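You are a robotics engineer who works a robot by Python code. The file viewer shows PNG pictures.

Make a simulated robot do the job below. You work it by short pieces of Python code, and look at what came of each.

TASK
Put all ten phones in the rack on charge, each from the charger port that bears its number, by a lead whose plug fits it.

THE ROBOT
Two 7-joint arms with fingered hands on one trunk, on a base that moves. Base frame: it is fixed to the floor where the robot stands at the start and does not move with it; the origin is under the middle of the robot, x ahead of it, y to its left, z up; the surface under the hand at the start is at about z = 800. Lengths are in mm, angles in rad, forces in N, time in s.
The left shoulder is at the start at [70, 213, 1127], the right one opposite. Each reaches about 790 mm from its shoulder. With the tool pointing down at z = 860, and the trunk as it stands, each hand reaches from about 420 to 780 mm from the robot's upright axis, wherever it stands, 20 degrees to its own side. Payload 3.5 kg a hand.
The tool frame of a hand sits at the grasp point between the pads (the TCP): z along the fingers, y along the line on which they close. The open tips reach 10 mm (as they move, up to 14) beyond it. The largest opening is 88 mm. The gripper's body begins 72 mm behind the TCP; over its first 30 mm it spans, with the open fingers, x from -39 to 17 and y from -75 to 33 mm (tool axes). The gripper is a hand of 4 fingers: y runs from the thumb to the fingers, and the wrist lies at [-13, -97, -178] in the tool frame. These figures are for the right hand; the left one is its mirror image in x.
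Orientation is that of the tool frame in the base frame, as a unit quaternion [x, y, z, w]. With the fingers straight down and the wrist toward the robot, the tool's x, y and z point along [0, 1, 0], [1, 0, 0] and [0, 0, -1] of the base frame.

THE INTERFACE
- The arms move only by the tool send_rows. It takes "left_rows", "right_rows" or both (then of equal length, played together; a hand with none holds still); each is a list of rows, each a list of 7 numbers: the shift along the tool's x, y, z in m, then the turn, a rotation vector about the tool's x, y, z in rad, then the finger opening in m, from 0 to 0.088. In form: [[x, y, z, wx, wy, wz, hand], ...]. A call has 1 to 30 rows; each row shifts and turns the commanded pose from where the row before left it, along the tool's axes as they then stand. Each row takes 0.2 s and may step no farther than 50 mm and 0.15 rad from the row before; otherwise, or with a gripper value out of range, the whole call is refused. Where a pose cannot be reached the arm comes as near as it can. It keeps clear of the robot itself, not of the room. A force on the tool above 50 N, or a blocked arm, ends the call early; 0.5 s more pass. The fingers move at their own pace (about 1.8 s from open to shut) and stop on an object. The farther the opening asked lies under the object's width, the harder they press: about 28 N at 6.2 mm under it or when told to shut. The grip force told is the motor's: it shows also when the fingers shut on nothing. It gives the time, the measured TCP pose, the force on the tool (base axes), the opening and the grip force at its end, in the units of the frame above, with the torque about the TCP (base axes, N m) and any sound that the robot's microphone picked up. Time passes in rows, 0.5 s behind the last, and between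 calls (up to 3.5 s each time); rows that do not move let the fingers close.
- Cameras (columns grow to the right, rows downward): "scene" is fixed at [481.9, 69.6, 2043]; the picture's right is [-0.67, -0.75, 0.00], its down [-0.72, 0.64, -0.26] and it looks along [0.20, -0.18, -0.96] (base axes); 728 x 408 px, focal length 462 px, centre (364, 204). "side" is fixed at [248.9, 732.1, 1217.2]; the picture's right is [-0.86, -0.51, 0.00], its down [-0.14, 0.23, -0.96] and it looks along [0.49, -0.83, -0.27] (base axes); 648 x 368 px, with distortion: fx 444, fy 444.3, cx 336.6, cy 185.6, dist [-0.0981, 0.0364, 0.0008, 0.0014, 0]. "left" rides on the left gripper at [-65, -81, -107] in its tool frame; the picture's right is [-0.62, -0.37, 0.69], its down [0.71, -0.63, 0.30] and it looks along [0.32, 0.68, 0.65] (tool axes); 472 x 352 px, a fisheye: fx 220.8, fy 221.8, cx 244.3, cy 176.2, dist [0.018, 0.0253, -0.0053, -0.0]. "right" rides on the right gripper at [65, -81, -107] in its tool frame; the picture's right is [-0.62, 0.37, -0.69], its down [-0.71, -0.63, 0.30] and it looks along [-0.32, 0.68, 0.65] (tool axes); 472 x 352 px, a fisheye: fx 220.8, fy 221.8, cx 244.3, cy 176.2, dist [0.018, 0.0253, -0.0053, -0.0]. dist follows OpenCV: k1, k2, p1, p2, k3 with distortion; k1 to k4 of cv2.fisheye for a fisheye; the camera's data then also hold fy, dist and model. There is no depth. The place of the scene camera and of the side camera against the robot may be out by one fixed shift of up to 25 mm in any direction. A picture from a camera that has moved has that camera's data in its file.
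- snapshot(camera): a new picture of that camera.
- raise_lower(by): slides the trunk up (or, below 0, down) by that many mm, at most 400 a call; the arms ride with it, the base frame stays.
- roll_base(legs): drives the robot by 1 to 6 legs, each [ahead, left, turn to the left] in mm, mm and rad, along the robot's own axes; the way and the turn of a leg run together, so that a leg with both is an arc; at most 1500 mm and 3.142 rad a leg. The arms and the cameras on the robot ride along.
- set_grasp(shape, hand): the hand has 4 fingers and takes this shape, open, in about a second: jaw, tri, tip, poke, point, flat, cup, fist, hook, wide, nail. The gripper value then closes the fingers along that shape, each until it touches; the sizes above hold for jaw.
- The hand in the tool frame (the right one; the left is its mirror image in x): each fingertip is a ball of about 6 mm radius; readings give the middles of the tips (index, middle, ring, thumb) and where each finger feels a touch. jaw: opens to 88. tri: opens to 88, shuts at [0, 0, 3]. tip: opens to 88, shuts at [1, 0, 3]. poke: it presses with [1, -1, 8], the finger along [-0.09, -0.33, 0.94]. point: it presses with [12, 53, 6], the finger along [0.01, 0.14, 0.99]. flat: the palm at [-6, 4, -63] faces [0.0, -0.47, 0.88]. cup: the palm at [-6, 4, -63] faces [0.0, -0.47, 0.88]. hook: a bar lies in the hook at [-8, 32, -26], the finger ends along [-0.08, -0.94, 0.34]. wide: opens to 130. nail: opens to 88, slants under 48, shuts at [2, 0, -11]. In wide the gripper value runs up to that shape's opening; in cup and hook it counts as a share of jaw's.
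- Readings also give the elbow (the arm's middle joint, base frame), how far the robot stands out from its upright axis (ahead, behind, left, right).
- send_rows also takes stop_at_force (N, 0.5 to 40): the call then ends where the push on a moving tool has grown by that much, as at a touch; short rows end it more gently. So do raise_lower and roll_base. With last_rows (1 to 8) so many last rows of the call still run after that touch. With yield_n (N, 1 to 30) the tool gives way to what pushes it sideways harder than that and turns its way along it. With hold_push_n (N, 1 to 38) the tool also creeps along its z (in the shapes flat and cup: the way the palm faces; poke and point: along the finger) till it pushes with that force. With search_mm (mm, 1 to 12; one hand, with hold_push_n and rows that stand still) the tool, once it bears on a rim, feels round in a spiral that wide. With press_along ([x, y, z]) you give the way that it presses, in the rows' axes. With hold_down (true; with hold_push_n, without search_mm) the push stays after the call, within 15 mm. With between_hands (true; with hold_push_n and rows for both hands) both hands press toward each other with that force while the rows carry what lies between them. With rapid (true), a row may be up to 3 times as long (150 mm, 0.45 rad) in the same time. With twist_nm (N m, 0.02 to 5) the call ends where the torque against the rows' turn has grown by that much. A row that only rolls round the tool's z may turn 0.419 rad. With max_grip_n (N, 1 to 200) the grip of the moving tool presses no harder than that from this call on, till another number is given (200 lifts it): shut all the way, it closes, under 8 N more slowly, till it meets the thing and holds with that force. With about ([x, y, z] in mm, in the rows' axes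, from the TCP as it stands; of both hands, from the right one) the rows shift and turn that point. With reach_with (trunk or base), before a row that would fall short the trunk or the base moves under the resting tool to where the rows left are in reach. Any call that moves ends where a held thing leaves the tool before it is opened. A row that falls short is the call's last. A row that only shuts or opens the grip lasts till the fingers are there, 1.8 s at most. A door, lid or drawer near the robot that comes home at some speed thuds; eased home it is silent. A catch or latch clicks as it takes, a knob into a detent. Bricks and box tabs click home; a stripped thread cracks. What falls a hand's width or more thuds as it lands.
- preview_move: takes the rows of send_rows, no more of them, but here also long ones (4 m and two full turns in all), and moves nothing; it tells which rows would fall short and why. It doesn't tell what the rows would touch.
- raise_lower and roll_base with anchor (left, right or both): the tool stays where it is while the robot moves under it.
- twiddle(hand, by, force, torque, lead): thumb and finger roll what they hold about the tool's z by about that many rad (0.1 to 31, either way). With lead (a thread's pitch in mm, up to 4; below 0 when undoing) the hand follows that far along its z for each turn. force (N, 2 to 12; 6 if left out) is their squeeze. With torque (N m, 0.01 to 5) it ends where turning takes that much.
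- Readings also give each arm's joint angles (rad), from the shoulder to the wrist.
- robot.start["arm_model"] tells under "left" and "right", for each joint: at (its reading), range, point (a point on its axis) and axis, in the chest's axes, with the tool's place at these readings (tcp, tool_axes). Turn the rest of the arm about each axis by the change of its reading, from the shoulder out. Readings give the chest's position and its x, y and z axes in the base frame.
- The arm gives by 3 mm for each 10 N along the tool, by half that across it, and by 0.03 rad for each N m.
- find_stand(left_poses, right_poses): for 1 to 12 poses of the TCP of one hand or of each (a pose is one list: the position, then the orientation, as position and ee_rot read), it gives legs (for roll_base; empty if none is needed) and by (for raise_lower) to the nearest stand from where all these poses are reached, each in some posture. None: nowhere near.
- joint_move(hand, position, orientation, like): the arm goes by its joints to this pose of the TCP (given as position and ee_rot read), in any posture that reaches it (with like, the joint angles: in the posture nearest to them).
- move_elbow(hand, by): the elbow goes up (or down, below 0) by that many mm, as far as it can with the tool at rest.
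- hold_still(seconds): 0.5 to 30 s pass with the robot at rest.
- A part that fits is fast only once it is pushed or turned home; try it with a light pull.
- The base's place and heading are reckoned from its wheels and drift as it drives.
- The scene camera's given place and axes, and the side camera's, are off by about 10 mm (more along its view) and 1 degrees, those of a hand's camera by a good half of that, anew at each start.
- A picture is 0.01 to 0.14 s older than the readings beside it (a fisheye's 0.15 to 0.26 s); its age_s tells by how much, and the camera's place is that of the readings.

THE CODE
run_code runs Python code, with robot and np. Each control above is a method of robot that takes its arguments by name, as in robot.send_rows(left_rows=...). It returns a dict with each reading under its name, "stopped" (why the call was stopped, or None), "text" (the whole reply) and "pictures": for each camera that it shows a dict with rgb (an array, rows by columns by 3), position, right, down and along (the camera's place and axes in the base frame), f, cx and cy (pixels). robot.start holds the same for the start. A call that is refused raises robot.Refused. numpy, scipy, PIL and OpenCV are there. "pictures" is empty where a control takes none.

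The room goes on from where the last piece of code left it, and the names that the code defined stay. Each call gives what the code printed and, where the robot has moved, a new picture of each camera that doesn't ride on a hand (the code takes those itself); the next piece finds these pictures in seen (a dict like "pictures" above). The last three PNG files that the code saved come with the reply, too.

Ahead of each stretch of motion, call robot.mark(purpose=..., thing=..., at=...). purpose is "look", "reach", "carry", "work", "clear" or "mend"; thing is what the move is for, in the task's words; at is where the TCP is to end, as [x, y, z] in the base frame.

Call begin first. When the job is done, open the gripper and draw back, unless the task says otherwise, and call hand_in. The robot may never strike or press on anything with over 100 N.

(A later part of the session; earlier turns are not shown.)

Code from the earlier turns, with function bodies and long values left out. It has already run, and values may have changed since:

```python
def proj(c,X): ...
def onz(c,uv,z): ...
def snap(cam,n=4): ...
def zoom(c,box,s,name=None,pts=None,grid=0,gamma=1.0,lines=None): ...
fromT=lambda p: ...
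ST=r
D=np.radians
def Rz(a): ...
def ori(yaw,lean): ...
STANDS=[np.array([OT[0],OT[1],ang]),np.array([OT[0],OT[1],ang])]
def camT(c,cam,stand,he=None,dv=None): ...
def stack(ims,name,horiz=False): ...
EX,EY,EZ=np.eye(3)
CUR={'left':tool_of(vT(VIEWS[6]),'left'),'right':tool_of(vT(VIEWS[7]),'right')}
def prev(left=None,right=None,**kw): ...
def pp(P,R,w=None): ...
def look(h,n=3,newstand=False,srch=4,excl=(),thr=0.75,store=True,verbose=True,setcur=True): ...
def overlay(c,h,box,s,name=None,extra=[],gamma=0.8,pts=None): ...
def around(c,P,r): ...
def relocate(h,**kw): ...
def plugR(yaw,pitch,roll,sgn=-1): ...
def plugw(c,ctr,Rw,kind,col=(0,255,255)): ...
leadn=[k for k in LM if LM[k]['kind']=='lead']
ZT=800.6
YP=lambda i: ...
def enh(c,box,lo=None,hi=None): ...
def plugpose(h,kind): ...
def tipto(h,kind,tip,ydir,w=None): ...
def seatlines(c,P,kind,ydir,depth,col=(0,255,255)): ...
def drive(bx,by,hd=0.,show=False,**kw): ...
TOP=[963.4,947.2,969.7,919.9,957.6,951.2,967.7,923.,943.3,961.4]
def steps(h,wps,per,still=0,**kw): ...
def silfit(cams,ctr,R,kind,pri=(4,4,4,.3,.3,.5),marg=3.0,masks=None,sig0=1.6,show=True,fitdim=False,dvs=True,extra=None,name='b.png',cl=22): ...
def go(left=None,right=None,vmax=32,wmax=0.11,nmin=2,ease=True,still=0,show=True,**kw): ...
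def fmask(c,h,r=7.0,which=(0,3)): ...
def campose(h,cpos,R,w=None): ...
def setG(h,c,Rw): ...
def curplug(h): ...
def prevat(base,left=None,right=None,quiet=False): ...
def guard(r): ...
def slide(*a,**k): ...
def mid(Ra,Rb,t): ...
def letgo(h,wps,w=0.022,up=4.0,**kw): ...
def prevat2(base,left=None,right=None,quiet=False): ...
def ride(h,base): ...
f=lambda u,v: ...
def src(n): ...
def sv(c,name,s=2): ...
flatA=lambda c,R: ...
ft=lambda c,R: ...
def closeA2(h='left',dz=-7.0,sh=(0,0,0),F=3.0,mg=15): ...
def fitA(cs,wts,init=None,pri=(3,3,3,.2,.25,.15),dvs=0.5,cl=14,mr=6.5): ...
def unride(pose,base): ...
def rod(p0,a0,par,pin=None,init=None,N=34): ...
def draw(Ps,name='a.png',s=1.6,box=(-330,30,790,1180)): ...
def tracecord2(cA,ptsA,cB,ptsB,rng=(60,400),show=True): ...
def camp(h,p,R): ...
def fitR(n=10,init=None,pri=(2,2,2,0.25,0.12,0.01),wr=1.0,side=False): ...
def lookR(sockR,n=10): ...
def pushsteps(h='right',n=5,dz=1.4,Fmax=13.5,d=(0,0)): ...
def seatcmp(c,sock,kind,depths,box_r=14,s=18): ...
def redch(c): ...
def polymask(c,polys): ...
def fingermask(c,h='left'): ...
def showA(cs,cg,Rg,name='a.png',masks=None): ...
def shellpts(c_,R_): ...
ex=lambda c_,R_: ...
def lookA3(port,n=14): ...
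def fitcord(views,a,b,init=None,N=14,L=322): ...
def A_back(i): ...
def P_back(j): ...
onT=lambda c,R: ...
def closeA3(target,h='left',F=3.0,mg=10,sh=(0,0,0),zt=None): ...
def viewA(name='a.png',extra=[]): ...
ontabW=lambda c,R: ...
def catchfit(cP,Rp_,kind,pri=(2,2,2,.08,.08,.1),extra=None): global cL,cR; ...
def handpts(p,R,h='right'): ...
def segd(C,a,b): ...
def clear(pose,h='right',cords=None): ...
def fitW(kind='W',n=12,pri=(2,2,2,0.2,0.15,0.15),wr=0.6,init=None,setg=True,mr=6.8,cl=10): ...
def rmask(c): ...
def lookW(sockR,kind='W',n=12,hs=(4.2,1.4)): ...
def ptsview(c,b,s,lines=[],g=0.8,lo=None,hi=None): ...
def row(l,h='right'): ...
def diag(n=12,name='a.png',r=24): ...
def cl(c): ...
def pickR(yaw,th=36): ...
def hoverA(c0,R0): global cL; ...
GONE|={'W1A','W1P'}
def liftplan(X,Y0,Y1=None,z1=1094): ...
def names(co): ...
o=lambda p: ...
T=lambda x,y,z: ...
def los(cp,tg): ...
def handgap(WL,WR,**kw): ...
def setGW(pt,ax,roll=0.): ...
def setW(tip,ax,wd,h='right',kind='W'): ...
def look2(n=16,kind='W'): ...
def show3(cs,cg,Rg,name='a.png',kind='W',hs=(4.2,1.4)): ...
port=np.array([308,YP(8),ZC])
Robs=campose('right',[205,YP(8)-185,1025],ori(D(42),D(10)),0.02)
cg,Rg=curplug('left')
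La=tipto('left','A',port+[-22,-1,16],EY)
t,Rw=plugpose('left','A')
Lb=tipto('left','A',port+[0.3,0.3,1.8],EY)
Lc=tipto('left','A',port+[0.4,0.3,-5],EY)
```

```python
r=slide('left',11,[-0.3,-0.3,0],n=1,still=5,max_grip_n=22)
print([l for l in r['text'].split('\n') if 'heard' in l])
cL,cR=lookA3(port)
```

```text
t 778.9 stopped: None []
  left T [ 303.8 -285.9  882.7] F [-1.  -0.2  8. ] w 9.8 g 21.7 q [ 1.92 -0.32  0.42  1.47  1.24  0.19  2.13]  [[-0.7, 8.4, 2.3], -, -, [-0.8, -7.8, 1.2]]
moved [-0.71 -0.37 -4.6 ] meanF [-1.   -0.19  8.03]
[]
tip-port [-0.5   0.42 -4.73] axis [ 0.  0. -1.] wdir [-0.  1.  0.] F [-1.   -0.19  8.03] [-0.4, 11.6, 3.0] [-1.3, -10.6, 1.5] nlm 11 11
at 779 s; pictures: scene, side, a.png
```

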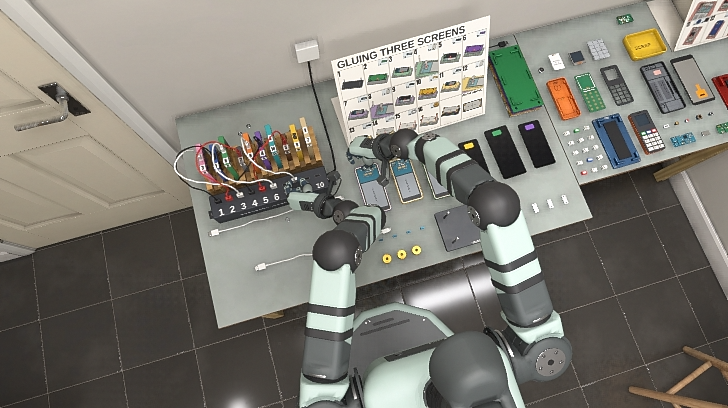

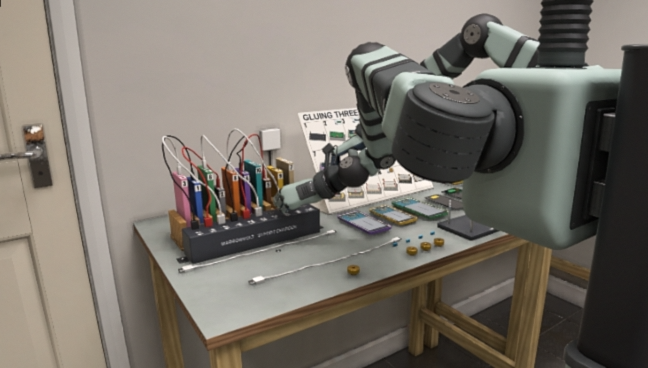

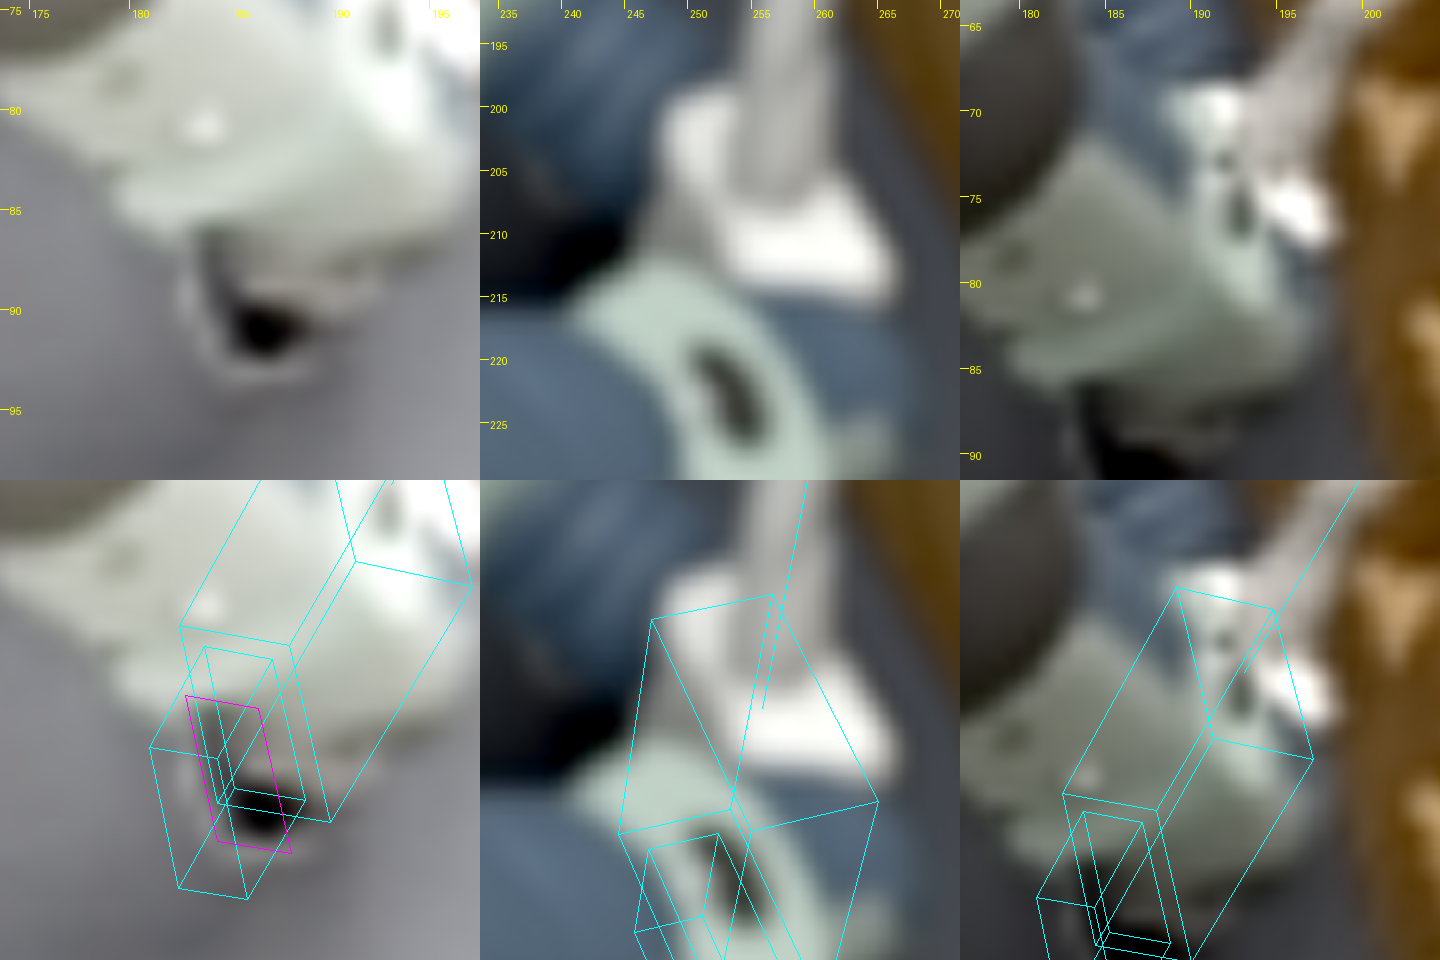

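```python
r=slide('left',16,[-0.2,-0.9,0],n=2,still=8,max_grip_n=27)
print([l for l in r['text'].split('\n') if 'heard' in l])
cL,cR=lookA3(port)
b=around(cR,port+[0,0,14],14);e=enh(cR,b)
stack([zoom(e,b,16,gamma=0.8,lines=seatlines(cR,port,'A',EY,d)) for d in(8.5,7)],'b.png',True)
```

```text
t 781.1 stopped: None ['heard: snap']
  left T [ 304.5 -287.4  876.9] F [-1.9 -0.5 13. ] w 9.3 g 26.4 q [ 1.89 -0.33  0.41  1.45  1.25  0.19  2.14]  [[-1.1, 7.9, 3.2], -, -, [-0.7, -7.8, 1.9]]
moved [ 0.78 -1.51 -5.8 ] meanF [-1.86 -0.52 12.98]
['heard: snap']
tip-port [ -0.85  -1.01 -10.76] axis [ 0.01  0.   -1.  ] wdir [-0.  1.  0.] F [-1.86 -0.52 12.98] [-1.1, 9.5, 2.6] [-1.3, -10.6, 1.5] nlm 12 12
at 781 s; pictures: scene, side, a.png, b.png
```

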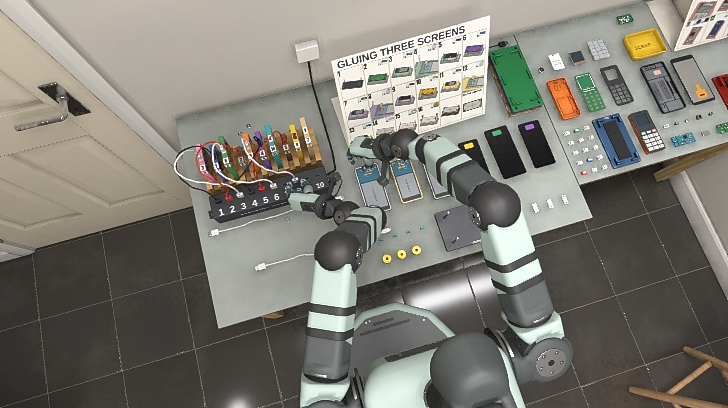

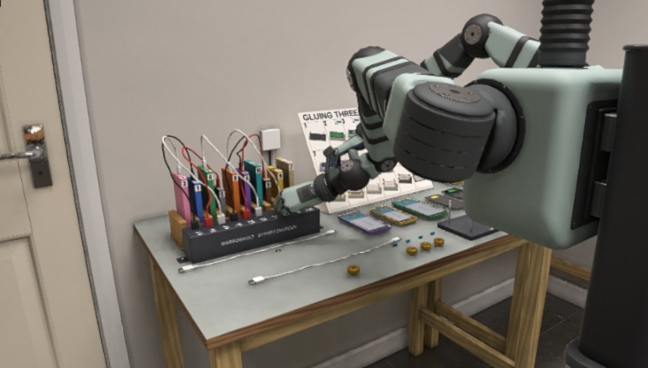

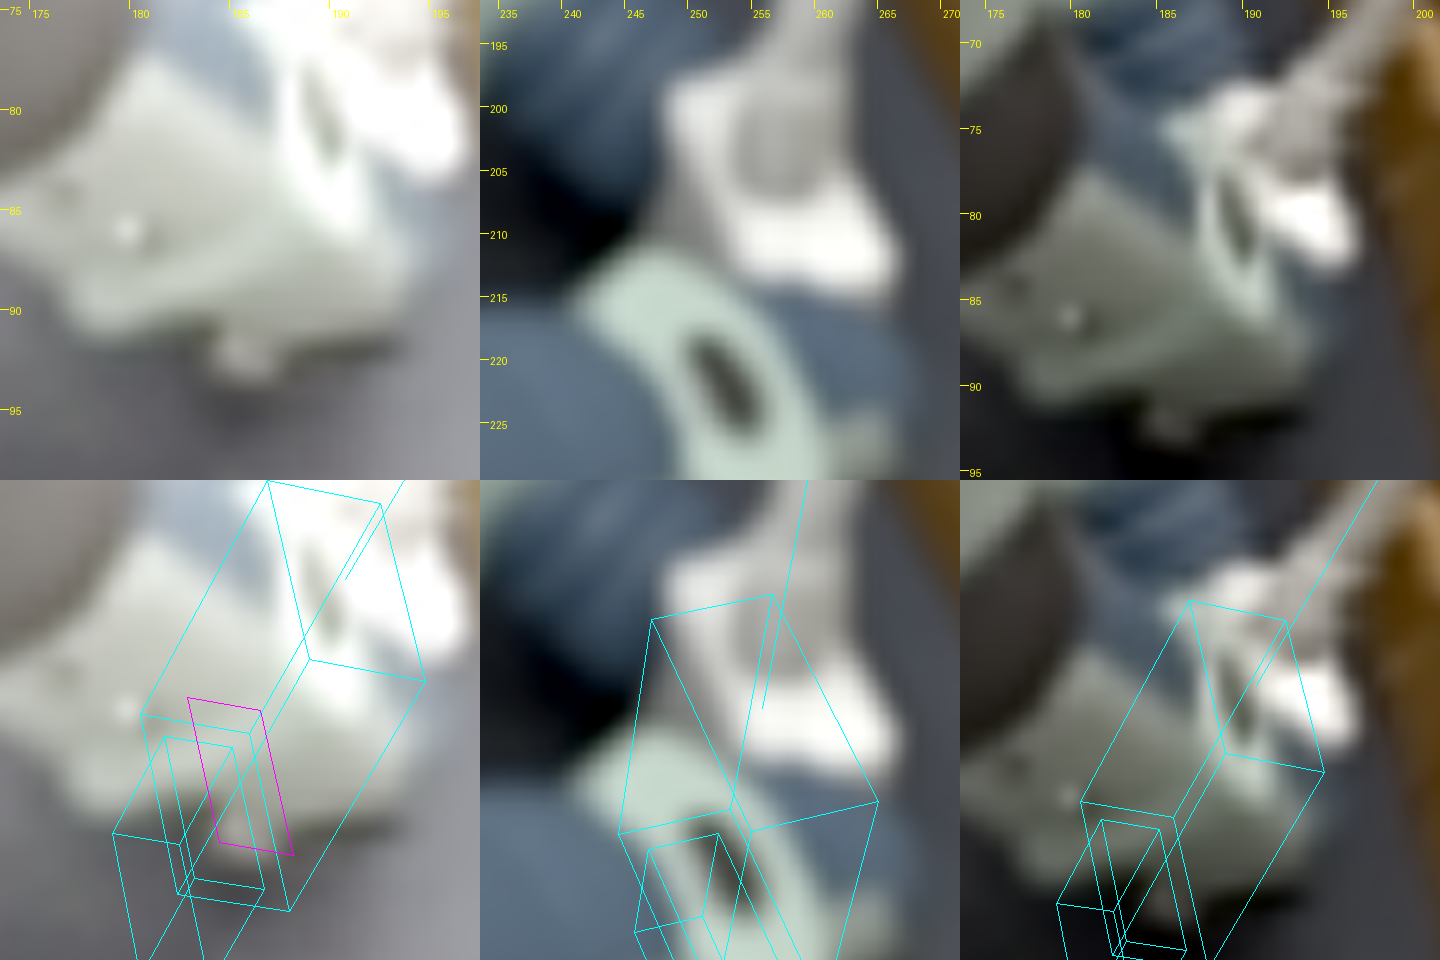

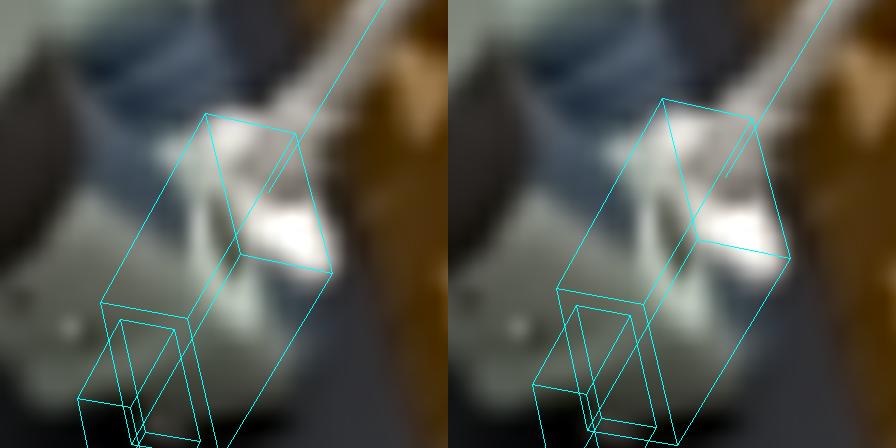

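```python
bt=(-288,-275,0.0)
cLp,cRp=cL,cR
p,R=CUR['left'];z=R[:,2]
A0=np.array([247,-41.3,ZT])
Lw=unride(pp(A0+[-40,-14,105],ori(0,D(2)),0.018),bt);Rw_=unride(pp([190,-368,935],ori(D(5),D(8)),0.021),bt)
wl=[(p-z*22+[0,0,1],R,0.017),(p-z*55+[0,0,4],mid(R,Lw[1],0.08),0.018),(np.array([212,-262,925.]),mid(R,Lw[1],0.55),0.018),Lw]
pr,Rr=CUR['right']
wr=[(pr+[-8,-8,12],Rr,0.021),(pr+[-30,-30,25],mid(Rr,Rw_[1],0.3),0.021),(0.3*pr+0.7*Rw_[0]+[0,0,12],mid(Rr,Rw_[1],0.7),0.021),Rw_]
print(Lw[0],Rw_[0],handgap(wl,wr));r=prev(left=wl,right=wr)
sock10=np.array([400,YP(7),TOP[6]])
print(prevat(bt[:2],left=[pp(A0+[0,-5,100],ori(0,D(-8))),pp(A0+[0,-5,7],ori(0,D(-8))),pp(A0+[-40,-5,7],ori(D(12),D(36))),pp([200,-140,1096],ori(0,D(8))),campose('left',[180,sock10[1]+20,1045],ori(D(45),D(-38)))],right=[pp([190,-368,935],ori(0,D(8))),pp([200,-275,825],ori(0,D(10))),pp([290,-270,1000],ori(0,D(22))),pp(sock10+[30,15,60],ori(0,D(22))),pp(sock10+[0,0,14],ori(0,D(22)))]))
```

```text
[ 188.75 -227.51  909.4 ] [ 172.59 -540.58  938.76] [61, 68, 72, 72, 72, 74, 77, 81, 85, 90, 95, 100, 106, 113, 120, 127, 135, 143, 151, 157, 161]
20 ['every row is in reach']
(-288, -275) 51 ['every row is in reach']
True
at 781 s; pictures: scene, side
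```

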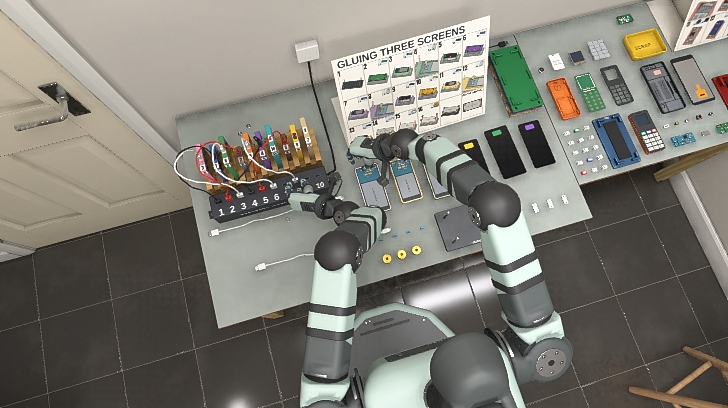

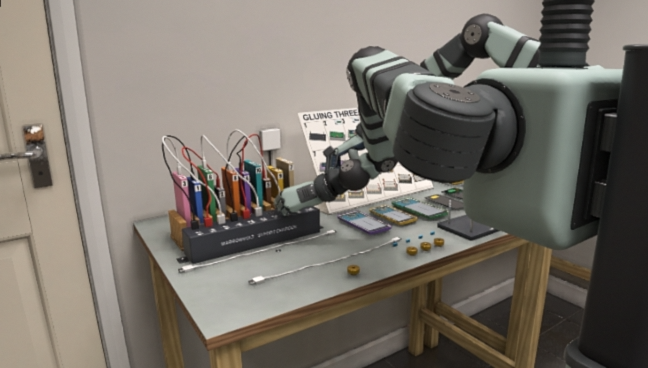

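```python
robot.mark(purpose='clear',thing='large white plug in port 8',at=fromT(Lw[0]).tolist())
r=letgo('left',wl,w=0.017,up=8.0,right=wr)
cLq=look('left',6,excl=leadn,store=False,verbose=False);cRq=look('right',6,excl=leadn,store=False,verbose=False);sT=camT(snap('scene',4),'scene',STANDS[0]);dT=camT(snap('side',4),'side',STANDS[0])
robot.mark(purpose='reach',thing='large plug of the white lead by the charger',at=fromT(A0+[0,-5,16]).tolist())
r=drive(*bt)
cL=relocate('left');cR=look('right')
stack([zoom(cL,(0,0,472,352),1.5),zoom(cR,(0,0,472,352),1.5)],'a.png',True)
cL=look('left',12,store=False,verbose=False)
cA,RA=silfit([(cL,1.0)],A0+[0,0,3.6],plugR(0,0,0,1),'A',extra=lambda c,R:[(c[2]-ZT-3.6)/0.1],pri=(3,3,3,.15,.01,.01),cl=14,dvs=0.02)
print('yaw',np.degrees(np.arctan2(-RA[0,2],RA[1,2])))
```

```text
t 782.4 stopped: None []
  left T [ 303.7 -286.2  875.1] F [ 0.2 -0.4 -0.1] w 19.1 g 0.0 q [ 1.9  -0.32  0.41  1.46  1.24  0.19  2.13] 
t 787.6 stopped: None []
  left T [ 189.9 -224.   906.5] F [0.8 0.2 0.2] w 18.9 g 0.0 q [ 2.5   0.3   0.18  2.15  0.29  0.28 -0.17] 
  right T [ 175.  -538.9  939.6] F [-0.2  0.2 -0.7] w 20.5 g 0.1 q [ 2.64 -0.15  0.17  2.18 -0.07  0.22  0.2 ] 
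drive: stopped None baseT [-289.45 -282.27    0.  ] []
left n 15 inl 15 med 0.19 dv [-0.65  2.32 -1.17] [-0.24  1.87 -1.1 ] sd [0.47 0.46 0.35]
baseT [-290.27 -279.5     0.  ]
  pinch at [206.59 -53.92 902.28] was [206.38 -56.93 903.65] dR [-0.61 -0.01  0.87]
right n 26 inl 24 med 0.17 dv [ 0.74  0.29 -0.49] [-0.29  0.05 -2.2 ] sd [0.32 0.4  0.36]
  pinch at [ 192.25 -368.68  933.72] was [ 191.35 -370.3   934.78] dR [ 0.28 -0.56  0.3 ]
ctr [245.56 -41.53 804.2 ] axis [0.01 1.   0.  ] width dir [ 1.   -0.01  0.01] 
 q [-0.   -1.44 -0.23] [-0.64  0.04 -0.55] sd [0.1  0.12 0.12] [0.78 0.53 0.54] dim [ 7.2 15.1 19.2] px [-0.  0.] cost 83.9
yaw -0.6348658964577871
at 790 s; pictures: scene, side, a.png, b.png
```

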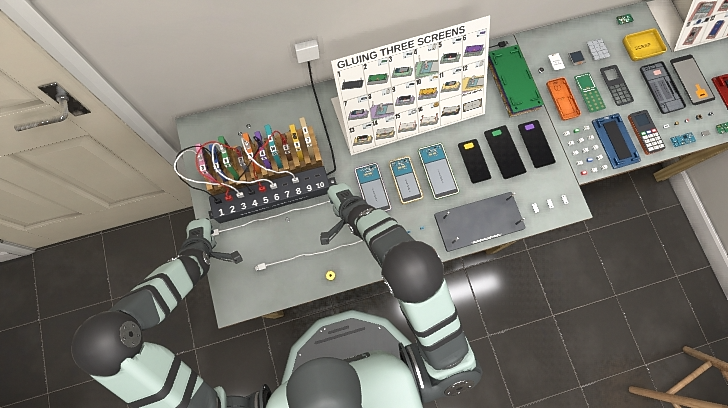

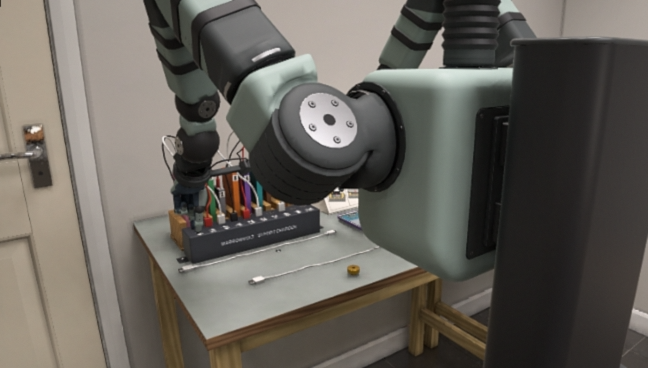

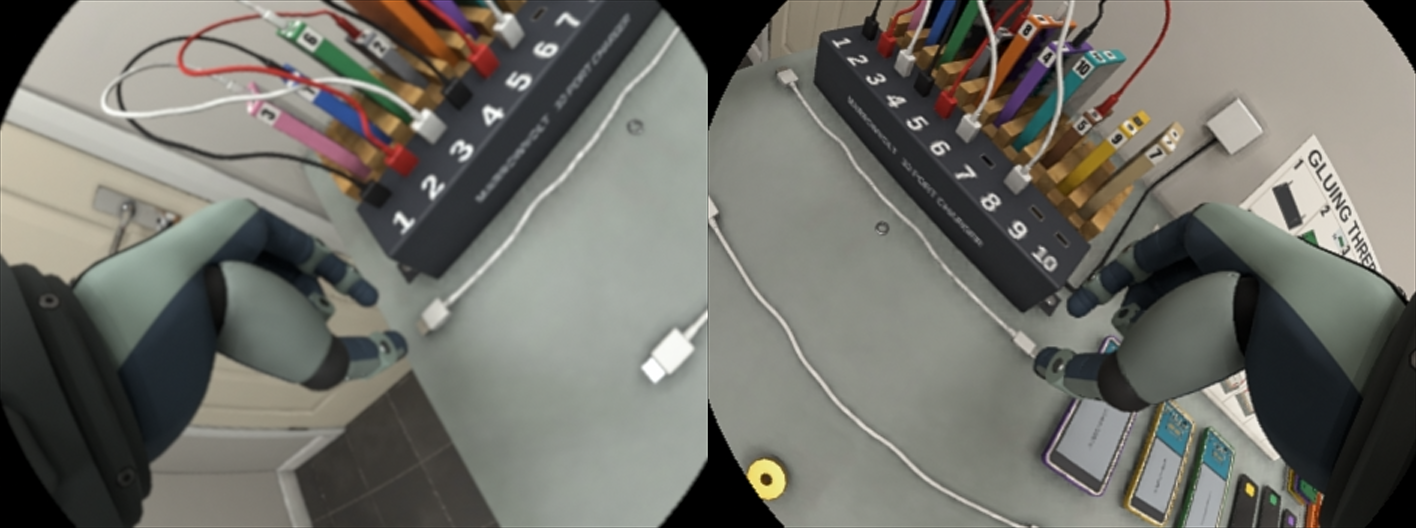

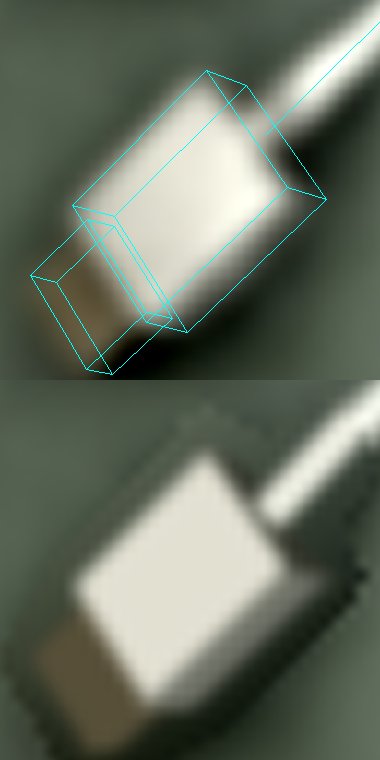

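```python
def boxgap(pose,h,lo,hi,open_=0):
    out=[]
    for i,(a,b,r) in enumerate(handpts(pose[0],pose[1],h)):
        s=np.sign((pose[1].T@(a+b-2*pose[0]))[1])*open_*(i<6);P=np.linspace(a,b,12)+pose[1][:,1]*s
        out.append((np.linalg.norm(np.maximum(np.maximum(lo-P,P-hi),0),axis=1)-r).min())
    return round(min(out),1),int(np.argmin(out))
chlo,chhi=np.array([268,-372,800.]),np.array([330,-58,861.8])
zs=ZT+6.9
W=[pp([232,-42,868],ori(0,D(-8)),0.022),pp([244.8,-43,826],ori(0,D(-10)),0.022),pp([244.8,-43.5,zs+1],ori(0,D(-10)),0.022)]
W2=[pp([240,-43.5,zs],ori(0,D(-10)),0.022),pp([222,-44,zs],ori(D(2),D(-6)),0.022),pp([210,-45.5,zs],ori(D(6),D(12)),0.022),pp([202,-47.5,zs+0.5],pickR(D(9)),0.022)]
for w in W+W2: print(boxgap(w,'left',chlo,chhi,4),clear(w,'left'))
for t in(.25,.5,.75): print(boxgap((W2[1][0]*(1-t)+W2[2][0]*t,mid(W2[1][1],W2[2][1],t)),'left',chlo,chhi,4))
box=[[268,-140,861.8],[268,-58,861.8],[330,-58,861.8],[330,-58,800.6],[268,-58,800.6],[268,-58,861.8],[268,-58,800.6],[268,-140,800.6]]
zoom(cL,(215,110,335,235),7,'a.png',gamma=0.6,lines=[[*proj(cL,np.array(box))]])
r=prev(left=W+W2)
```

```text
(np.float64(20.2), 3) {}
(np.float64(7.8), 4) {}
(np.float64(7.3), 4) {}
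(np.float64(7.4), 4) {}
(np.float64(10.3), 5) {}
(np.float64(13.9), 5) {}
(np.float64(19.5), 5) {}
(np.float64(9.8), 5)
(np.float64(10.4), 5)
(np.float64(11.8), 5)
13 ['every row is in reach']
at 790 s; pictures: scene, side, a.png
```

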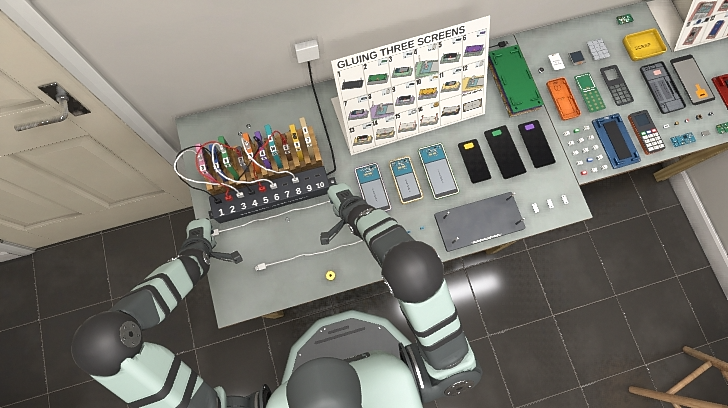

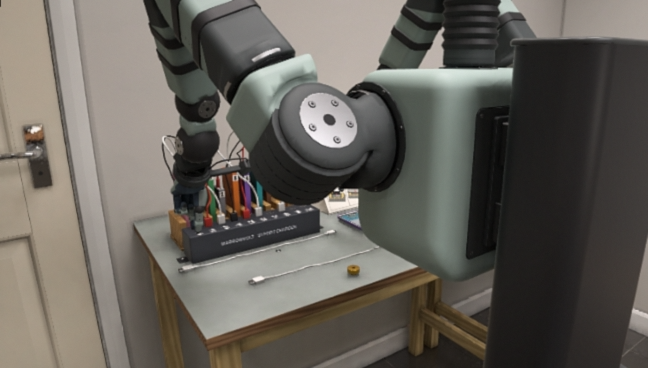

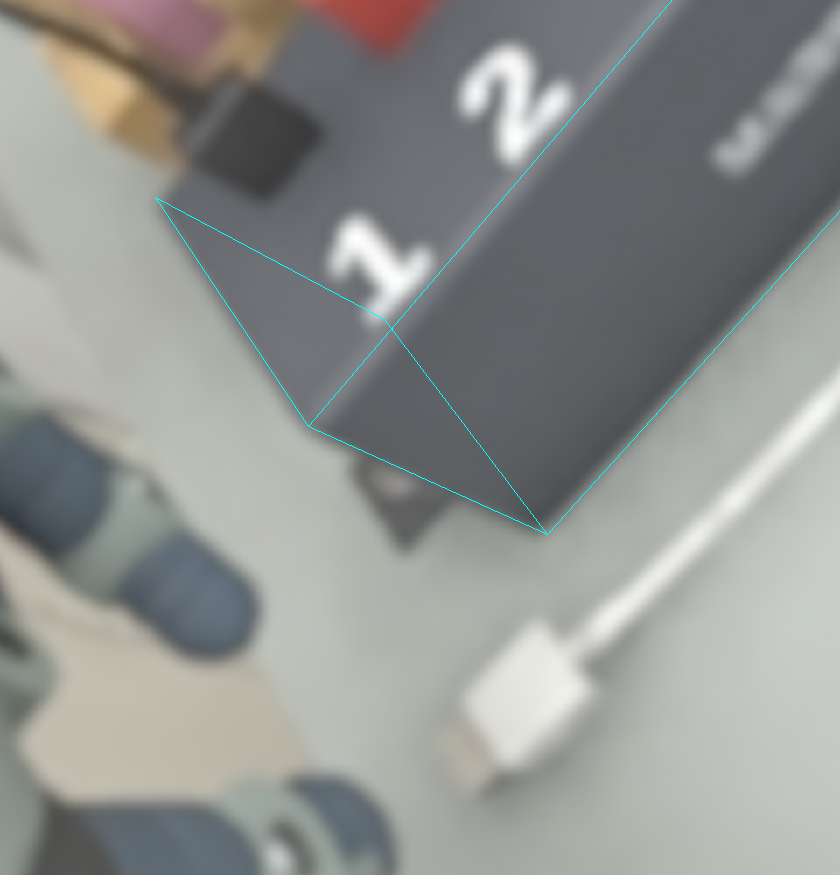

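```python
robot.mark(purpose='reach',thing='large plug of the white lead by the charger',at=fromT(W[1][0]).tolist())
r=go(left=W[:2],vmax=26,still=1)
cA2,RA2=hoverA(cA,RA)
```

```text
t 791.1 stopped: None []
  left T [246.4 -40.9 831.2] F [ 0.8 -0.3 -0.9] w 22.8 g 0.0 q [ 2.2   0.48  0.14  1.89  0.01  0.28 -0.37] 
left n 9 inl 8 med 0.09 dv [ 0.03 -1.13  1.19] [-2.15 -0.85 -0.89] sd [0.29 0.24 0.26]
  pinch at [244.7  -43.9  827.32] was [244.8 -43.  826. ] dR [-1.04  0.26  0.86]
ctr [245.42 -41.71 804.2 ] axis [-0.04  1.   -0.  ] width dir [1.   0.04 0.02] 
 q [ 0.   -0.13 -0.18] [ 3.04 -0.14 -0.44] sd [0.1  0.09 0.1 ] [0.54 0.52 0.48] dim [ 7.2 15.1 19.2] px [-0.  0.] cost 119.2
yaw 2.4057091024100212 pinch [244.7  -43.9  827.32] [-1.1, 17.4, 3.5] [0.1, -18.1, 1.9]
at 791 s; pictures: scene, side, b.png, a.png
```

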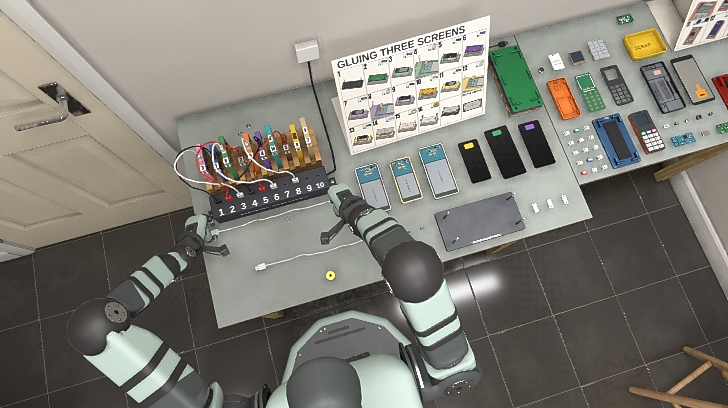

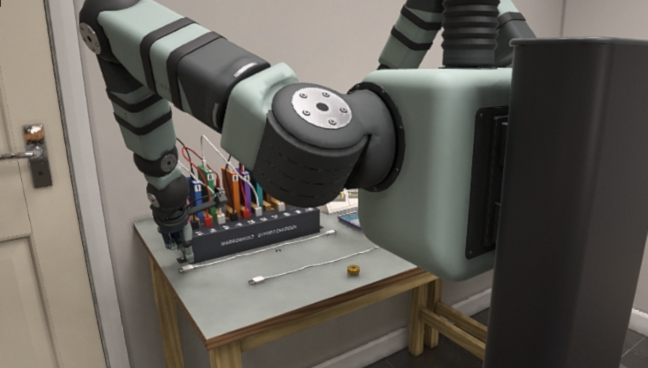

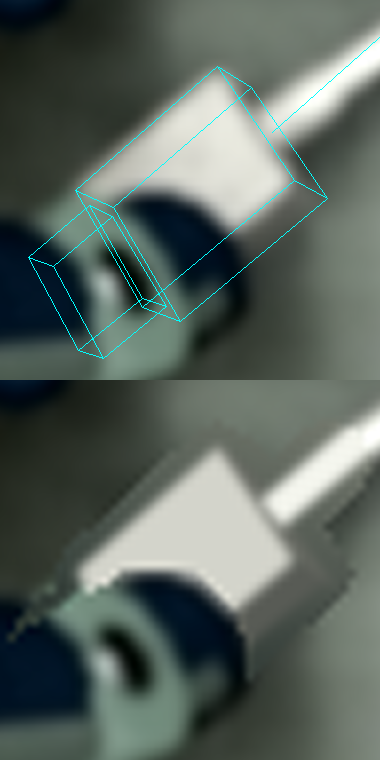

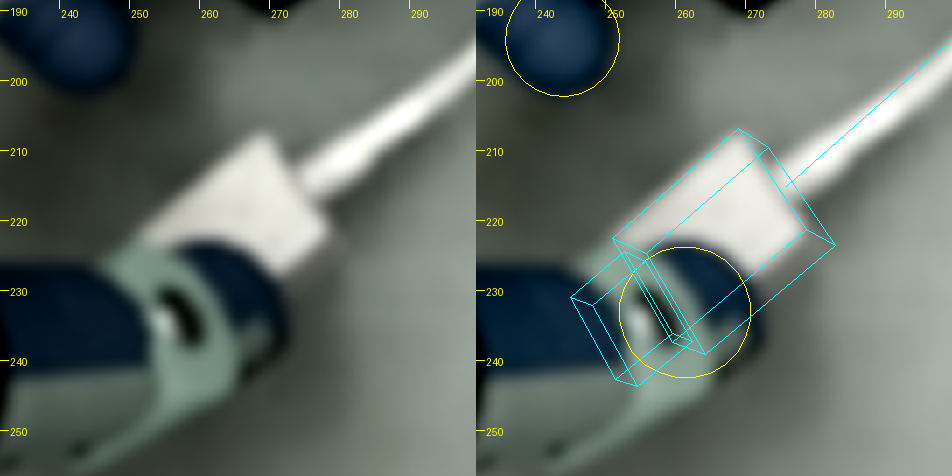

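```python
z0=ZT+6.3
WS=[pp([244.8,-43.8,z0+4],ori(0,D(-10)),0.022),pp([242,-43.8,z0],ori(0,D(-10)),0.022),pp([222,-44,z0],ori(D(2),D(-6)),0.022),pp([209,-45.5,z0+0.3],ori(D(6),D(10)),0.022),pp([201,-47,z0+0.8],mid(ori(D(6),D(10)),pickR(D(9)),0.7),0.022),pp([204,-47.5,z0+2.5],pickR(D(9)),0.022)]
robot.mark(purpose='work',thing='large plug of the white lead, away from the charger',at=fromT(WS[-1][0]).tolist())
r=steps('left',WS,[3,2,4,4,3,2],still=1,stop_at_force=4)
GONE|={'W0A','W0P'}
cL=look('left',12,store=False);cR=look('right',4,store=False,verbose=False)
stack([zoom(cL,(200,120,340,260),5,grid=10),zoom(cR,(0,0,472,352),1.8)],'a.png',True)
```

```text
t 795.4 stopped None [] cmd [-40.44  -6.38 -18.57] read [-42.43  -7.65 -19.8 ] F [-0.31 -0.05  0.  ] g 0.0 None
left n 2 inl 2 med 0.16 dv [ 1.59 -2.27 -0.45] [0.28 0.16 0.16] sd [0.72 0.33 0.3 ]
  pinch at [203.74 -48.12 808.89] was [204.  -47.5 809.4] dR [-1.09 -0.02 -0.18]
at 795 s; pictures: scene, side, a.png
```

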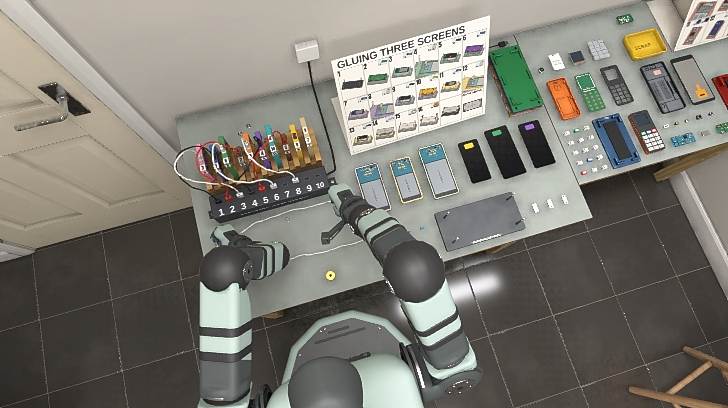

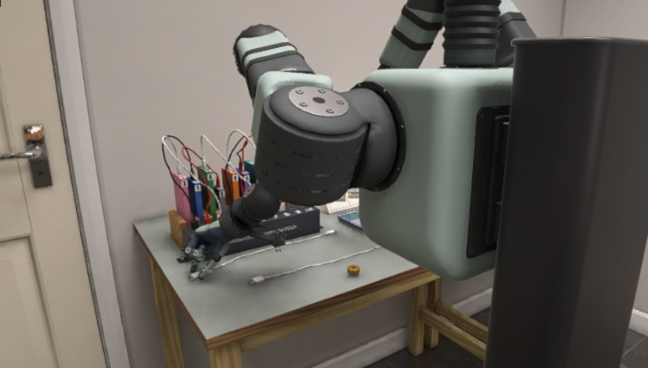

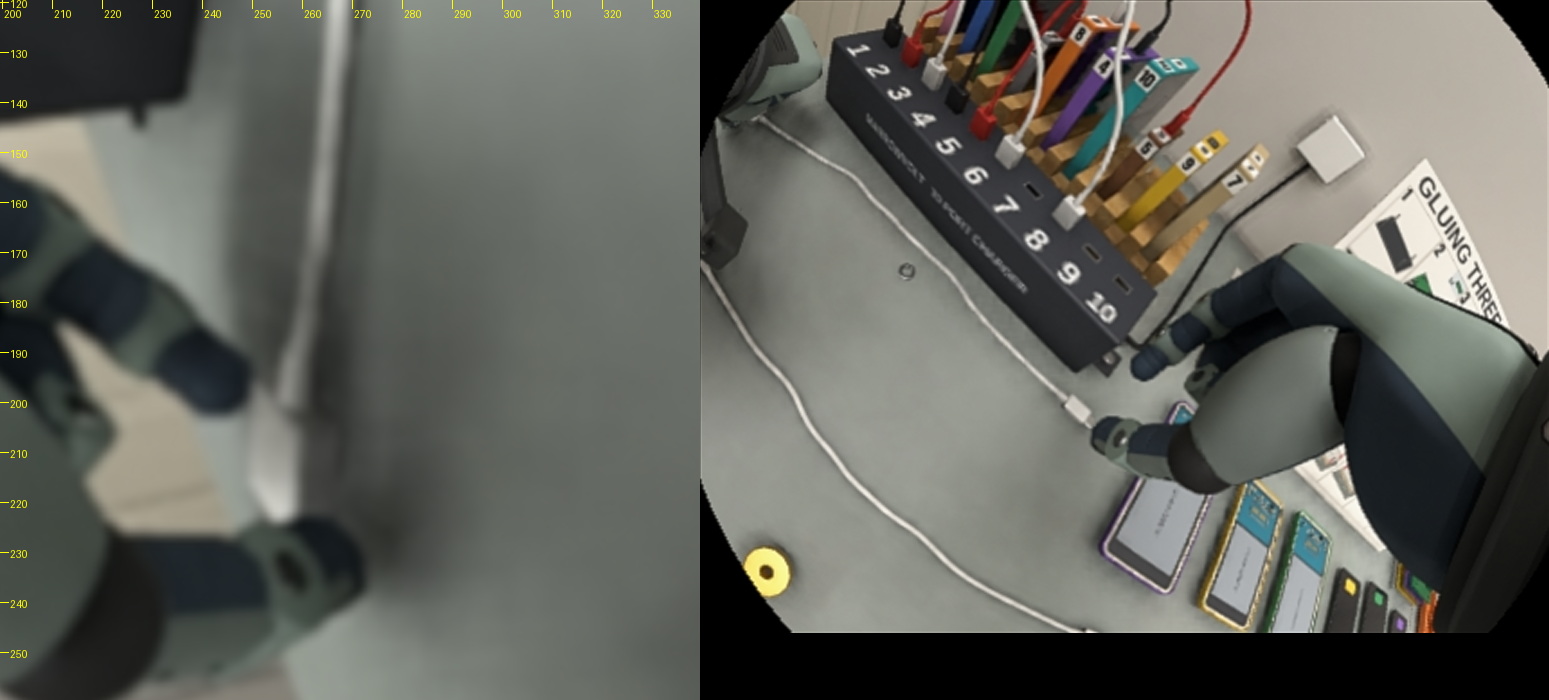

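```python
cL=look('left',16,store=False,verbose=False)
c_,R_=silfit([(cL,1.0)],np.array([207,-43,ZT+3.6]),plugR(D(20),0,0,1),'A',extra=lambda c,R:[(c[2]-ZT-3.6)/0.1],pri=(3,3,3,.2,.01,.01),cl=14,dvs=0.02,masks=[fmask(cL,'left',6.8)])
print('yaw',np.degrees(np.arctan2(-R_[0,2],R_[1,2])))
b=(236,180,280,232);e=enh(cL,b)
stack([zoom(e,b,14,grid=5,gamma=0.7),zoom(e,b,14,gamma=0.7,lines=plugw(cL,c_,R_,'A'))],'a.png',True)
for uv in[(257,199),(258.5,188),(261.5,175),(264.5,155)]: print(onz(cL,uv,ZT+3.2))
```

```text
ctr [203.68 -47.85 804.18] axis [-0.6  0.8 -0. ] width dir [0.8  0.6  0.03] 
 q [-0.02 -4.78 -3.42] [16.91  0.06 -1.53] sd [0.1  0.27 0.25] [1.23 0.42 0.44] dim [ 7.2 15.1 19.2] px [-0.  0.] cost 181.7
yaw 36.912271499651204
[[211.38 -53.1  803.8 ]]
[[213.76 -62.69 803.8 ]]
[[215.02 -74.62 803.8 ]]
[[218.24 -89.13 803.8 ]]
at 795 s; pictures: b.png, a.png
```

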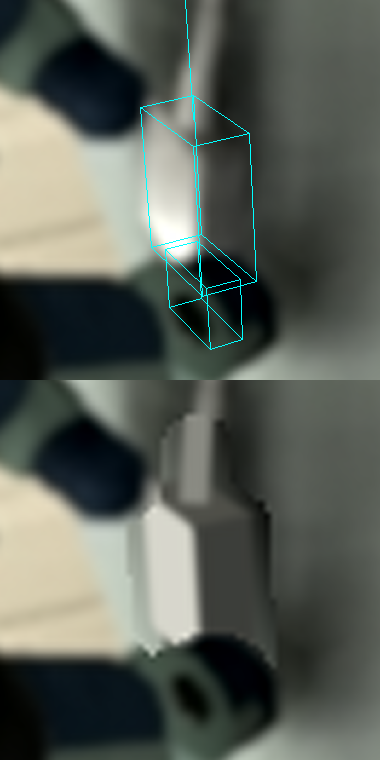

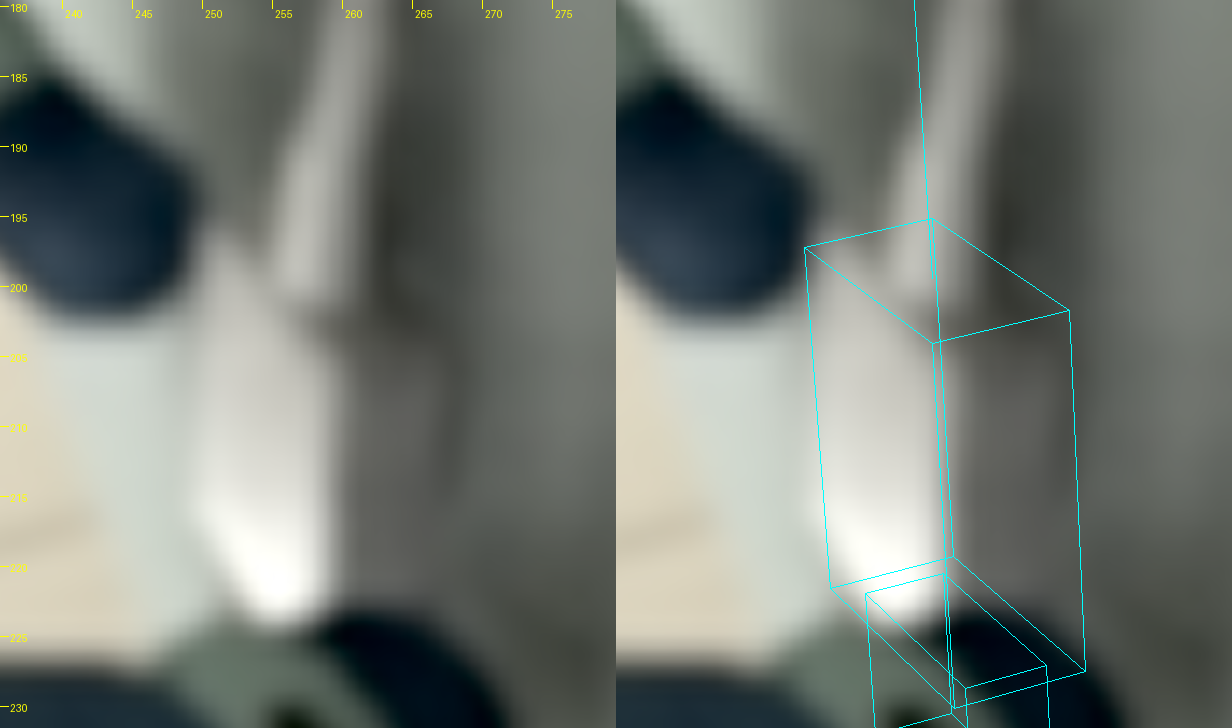

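```python
Q=np.array([onz(cL,uv,ZT+7.1)[0] for uv in[(250.0,195.2),(259.7,204.3),(249.0,216.5),(258.9,223)]]);print(Q)
for a,b_ in((0,2),(1,3)): d=Q[b_]-Q[a];print(np.degrees(np.arctan2(-d[0],d[1])),np.linalg.norm(d))
d=Q[0]-Q[1];print(np.degrees(np.arctan2(d[1],d[0])),np.linalg.norm(d))
ims=[]
for yw in(16,20,24):
    R_=plugR(D(yw),0,0,1);c_=(Q[0]+Q[1])/2+R_[:,2]*9.5-[0,0,3.5];print(yw,c_)
    ims.append(zoom(e,b,11,gamma=0.7,lines=plugw(cL,c_,R_,'A')))
stack(ims,'a.png',True)
```

```text
[[215.31 -53.51 807.7 ]
 [201.58 -62.51 807.7 ]
 [208.45 -35.34 807.7 ]
 [195.29 -48.85 807.7 ]]
20.69185779434 19.422620025305832
24.759347403952944 15.0356639617707
33.25134675741786 16.413793191206988
16 [205.83 -48.87 804.2 ]
20 [205.2  -49.08 804.2 ]
24 [204.58 -49.33 804.2 ]
at 795 s; pictures: a.png
```

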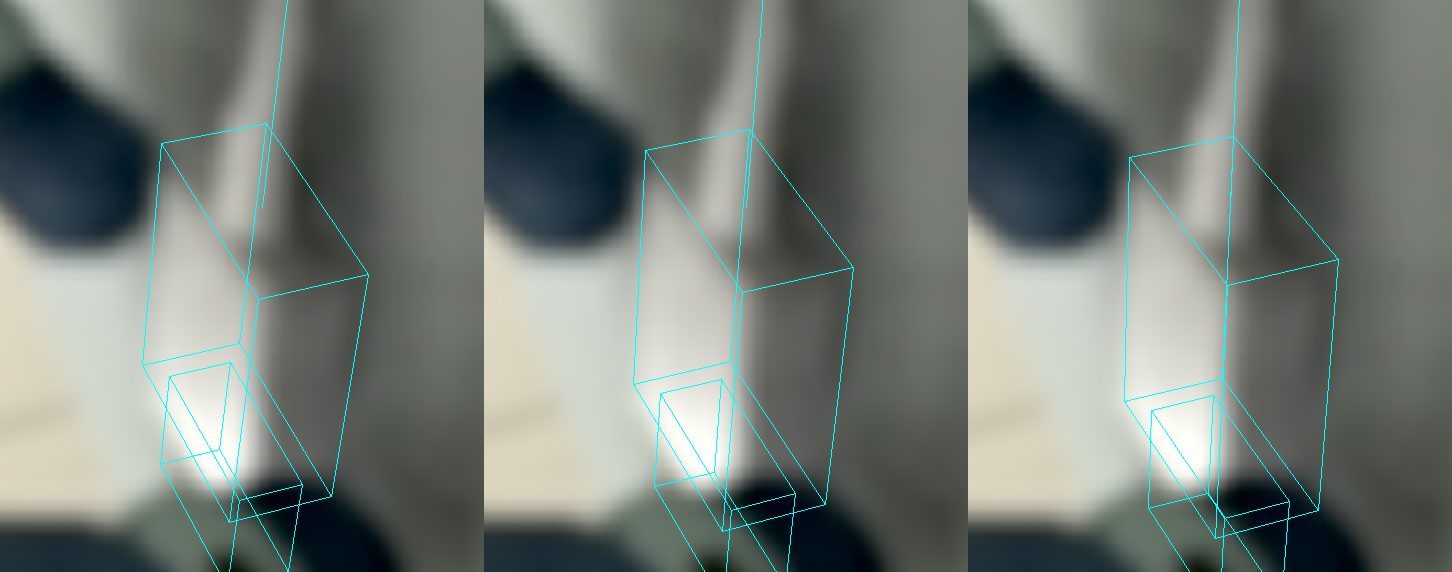

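```python
yw=D(24);R_=plugR(yw,0,0,1);c_=np.array([204.4,-49.2,ZT+3.6]);pt=c_-R_[:,2]*5.0-Rz(yw)@EX*0.3
H=pp([pt[0],pt[1],ZT+7.6],pickR(yw-D(1)),0.0215);print(boxgap(H,'left',chlo,chhi,4))
robot.mark(purpose='reach',thing='large plug of the white lead for phone 10',at=fromT(H[0]).tolist())
r=steps('left',[H[:2]],[4],still=1,stop_at_force=4)
cL=look('left',16,store=False)
b=(232,182,280,234);e=enh(cL,b)
stack([zoom(e,b,13,grid=5,gamma=0.7),overlay(e,'left',b,13,extra=plugw(cL,c_,R_,'A'))],'a.png',True)
p,R=CUR['left'];print(R.T@(c_-p),ST['left_fingertips'])
```

```text
(np.float64(9.8), 5)
t 796.9 stopped None [] cmd [ 3.04 -5.41 -0.66] read [ 4.33 -6.2  -0.2 ] F [-0.71 -0.14 -0.2 ] g 0.1 None
left n 2 inl 2 med 0.09 dv [-0.05 -1.52  0.03] [-1.    1.13 -0.28] sd [0.67 0.25 0.28]
  pinch at [206.5  -54.54 807.38] was [206.16 -53.89 808.2 ] dR [ 1.2   0.35 -0.87]
[ 2.77 -0.63  9.75] [[0.1, 17.6, 4.0], [6.8, -3.1, -40.7], [21.0, -6.3, -47.6], [0.1, -18.1, 1.9]]
at 797 s; pictures: scene, side, a.png
```

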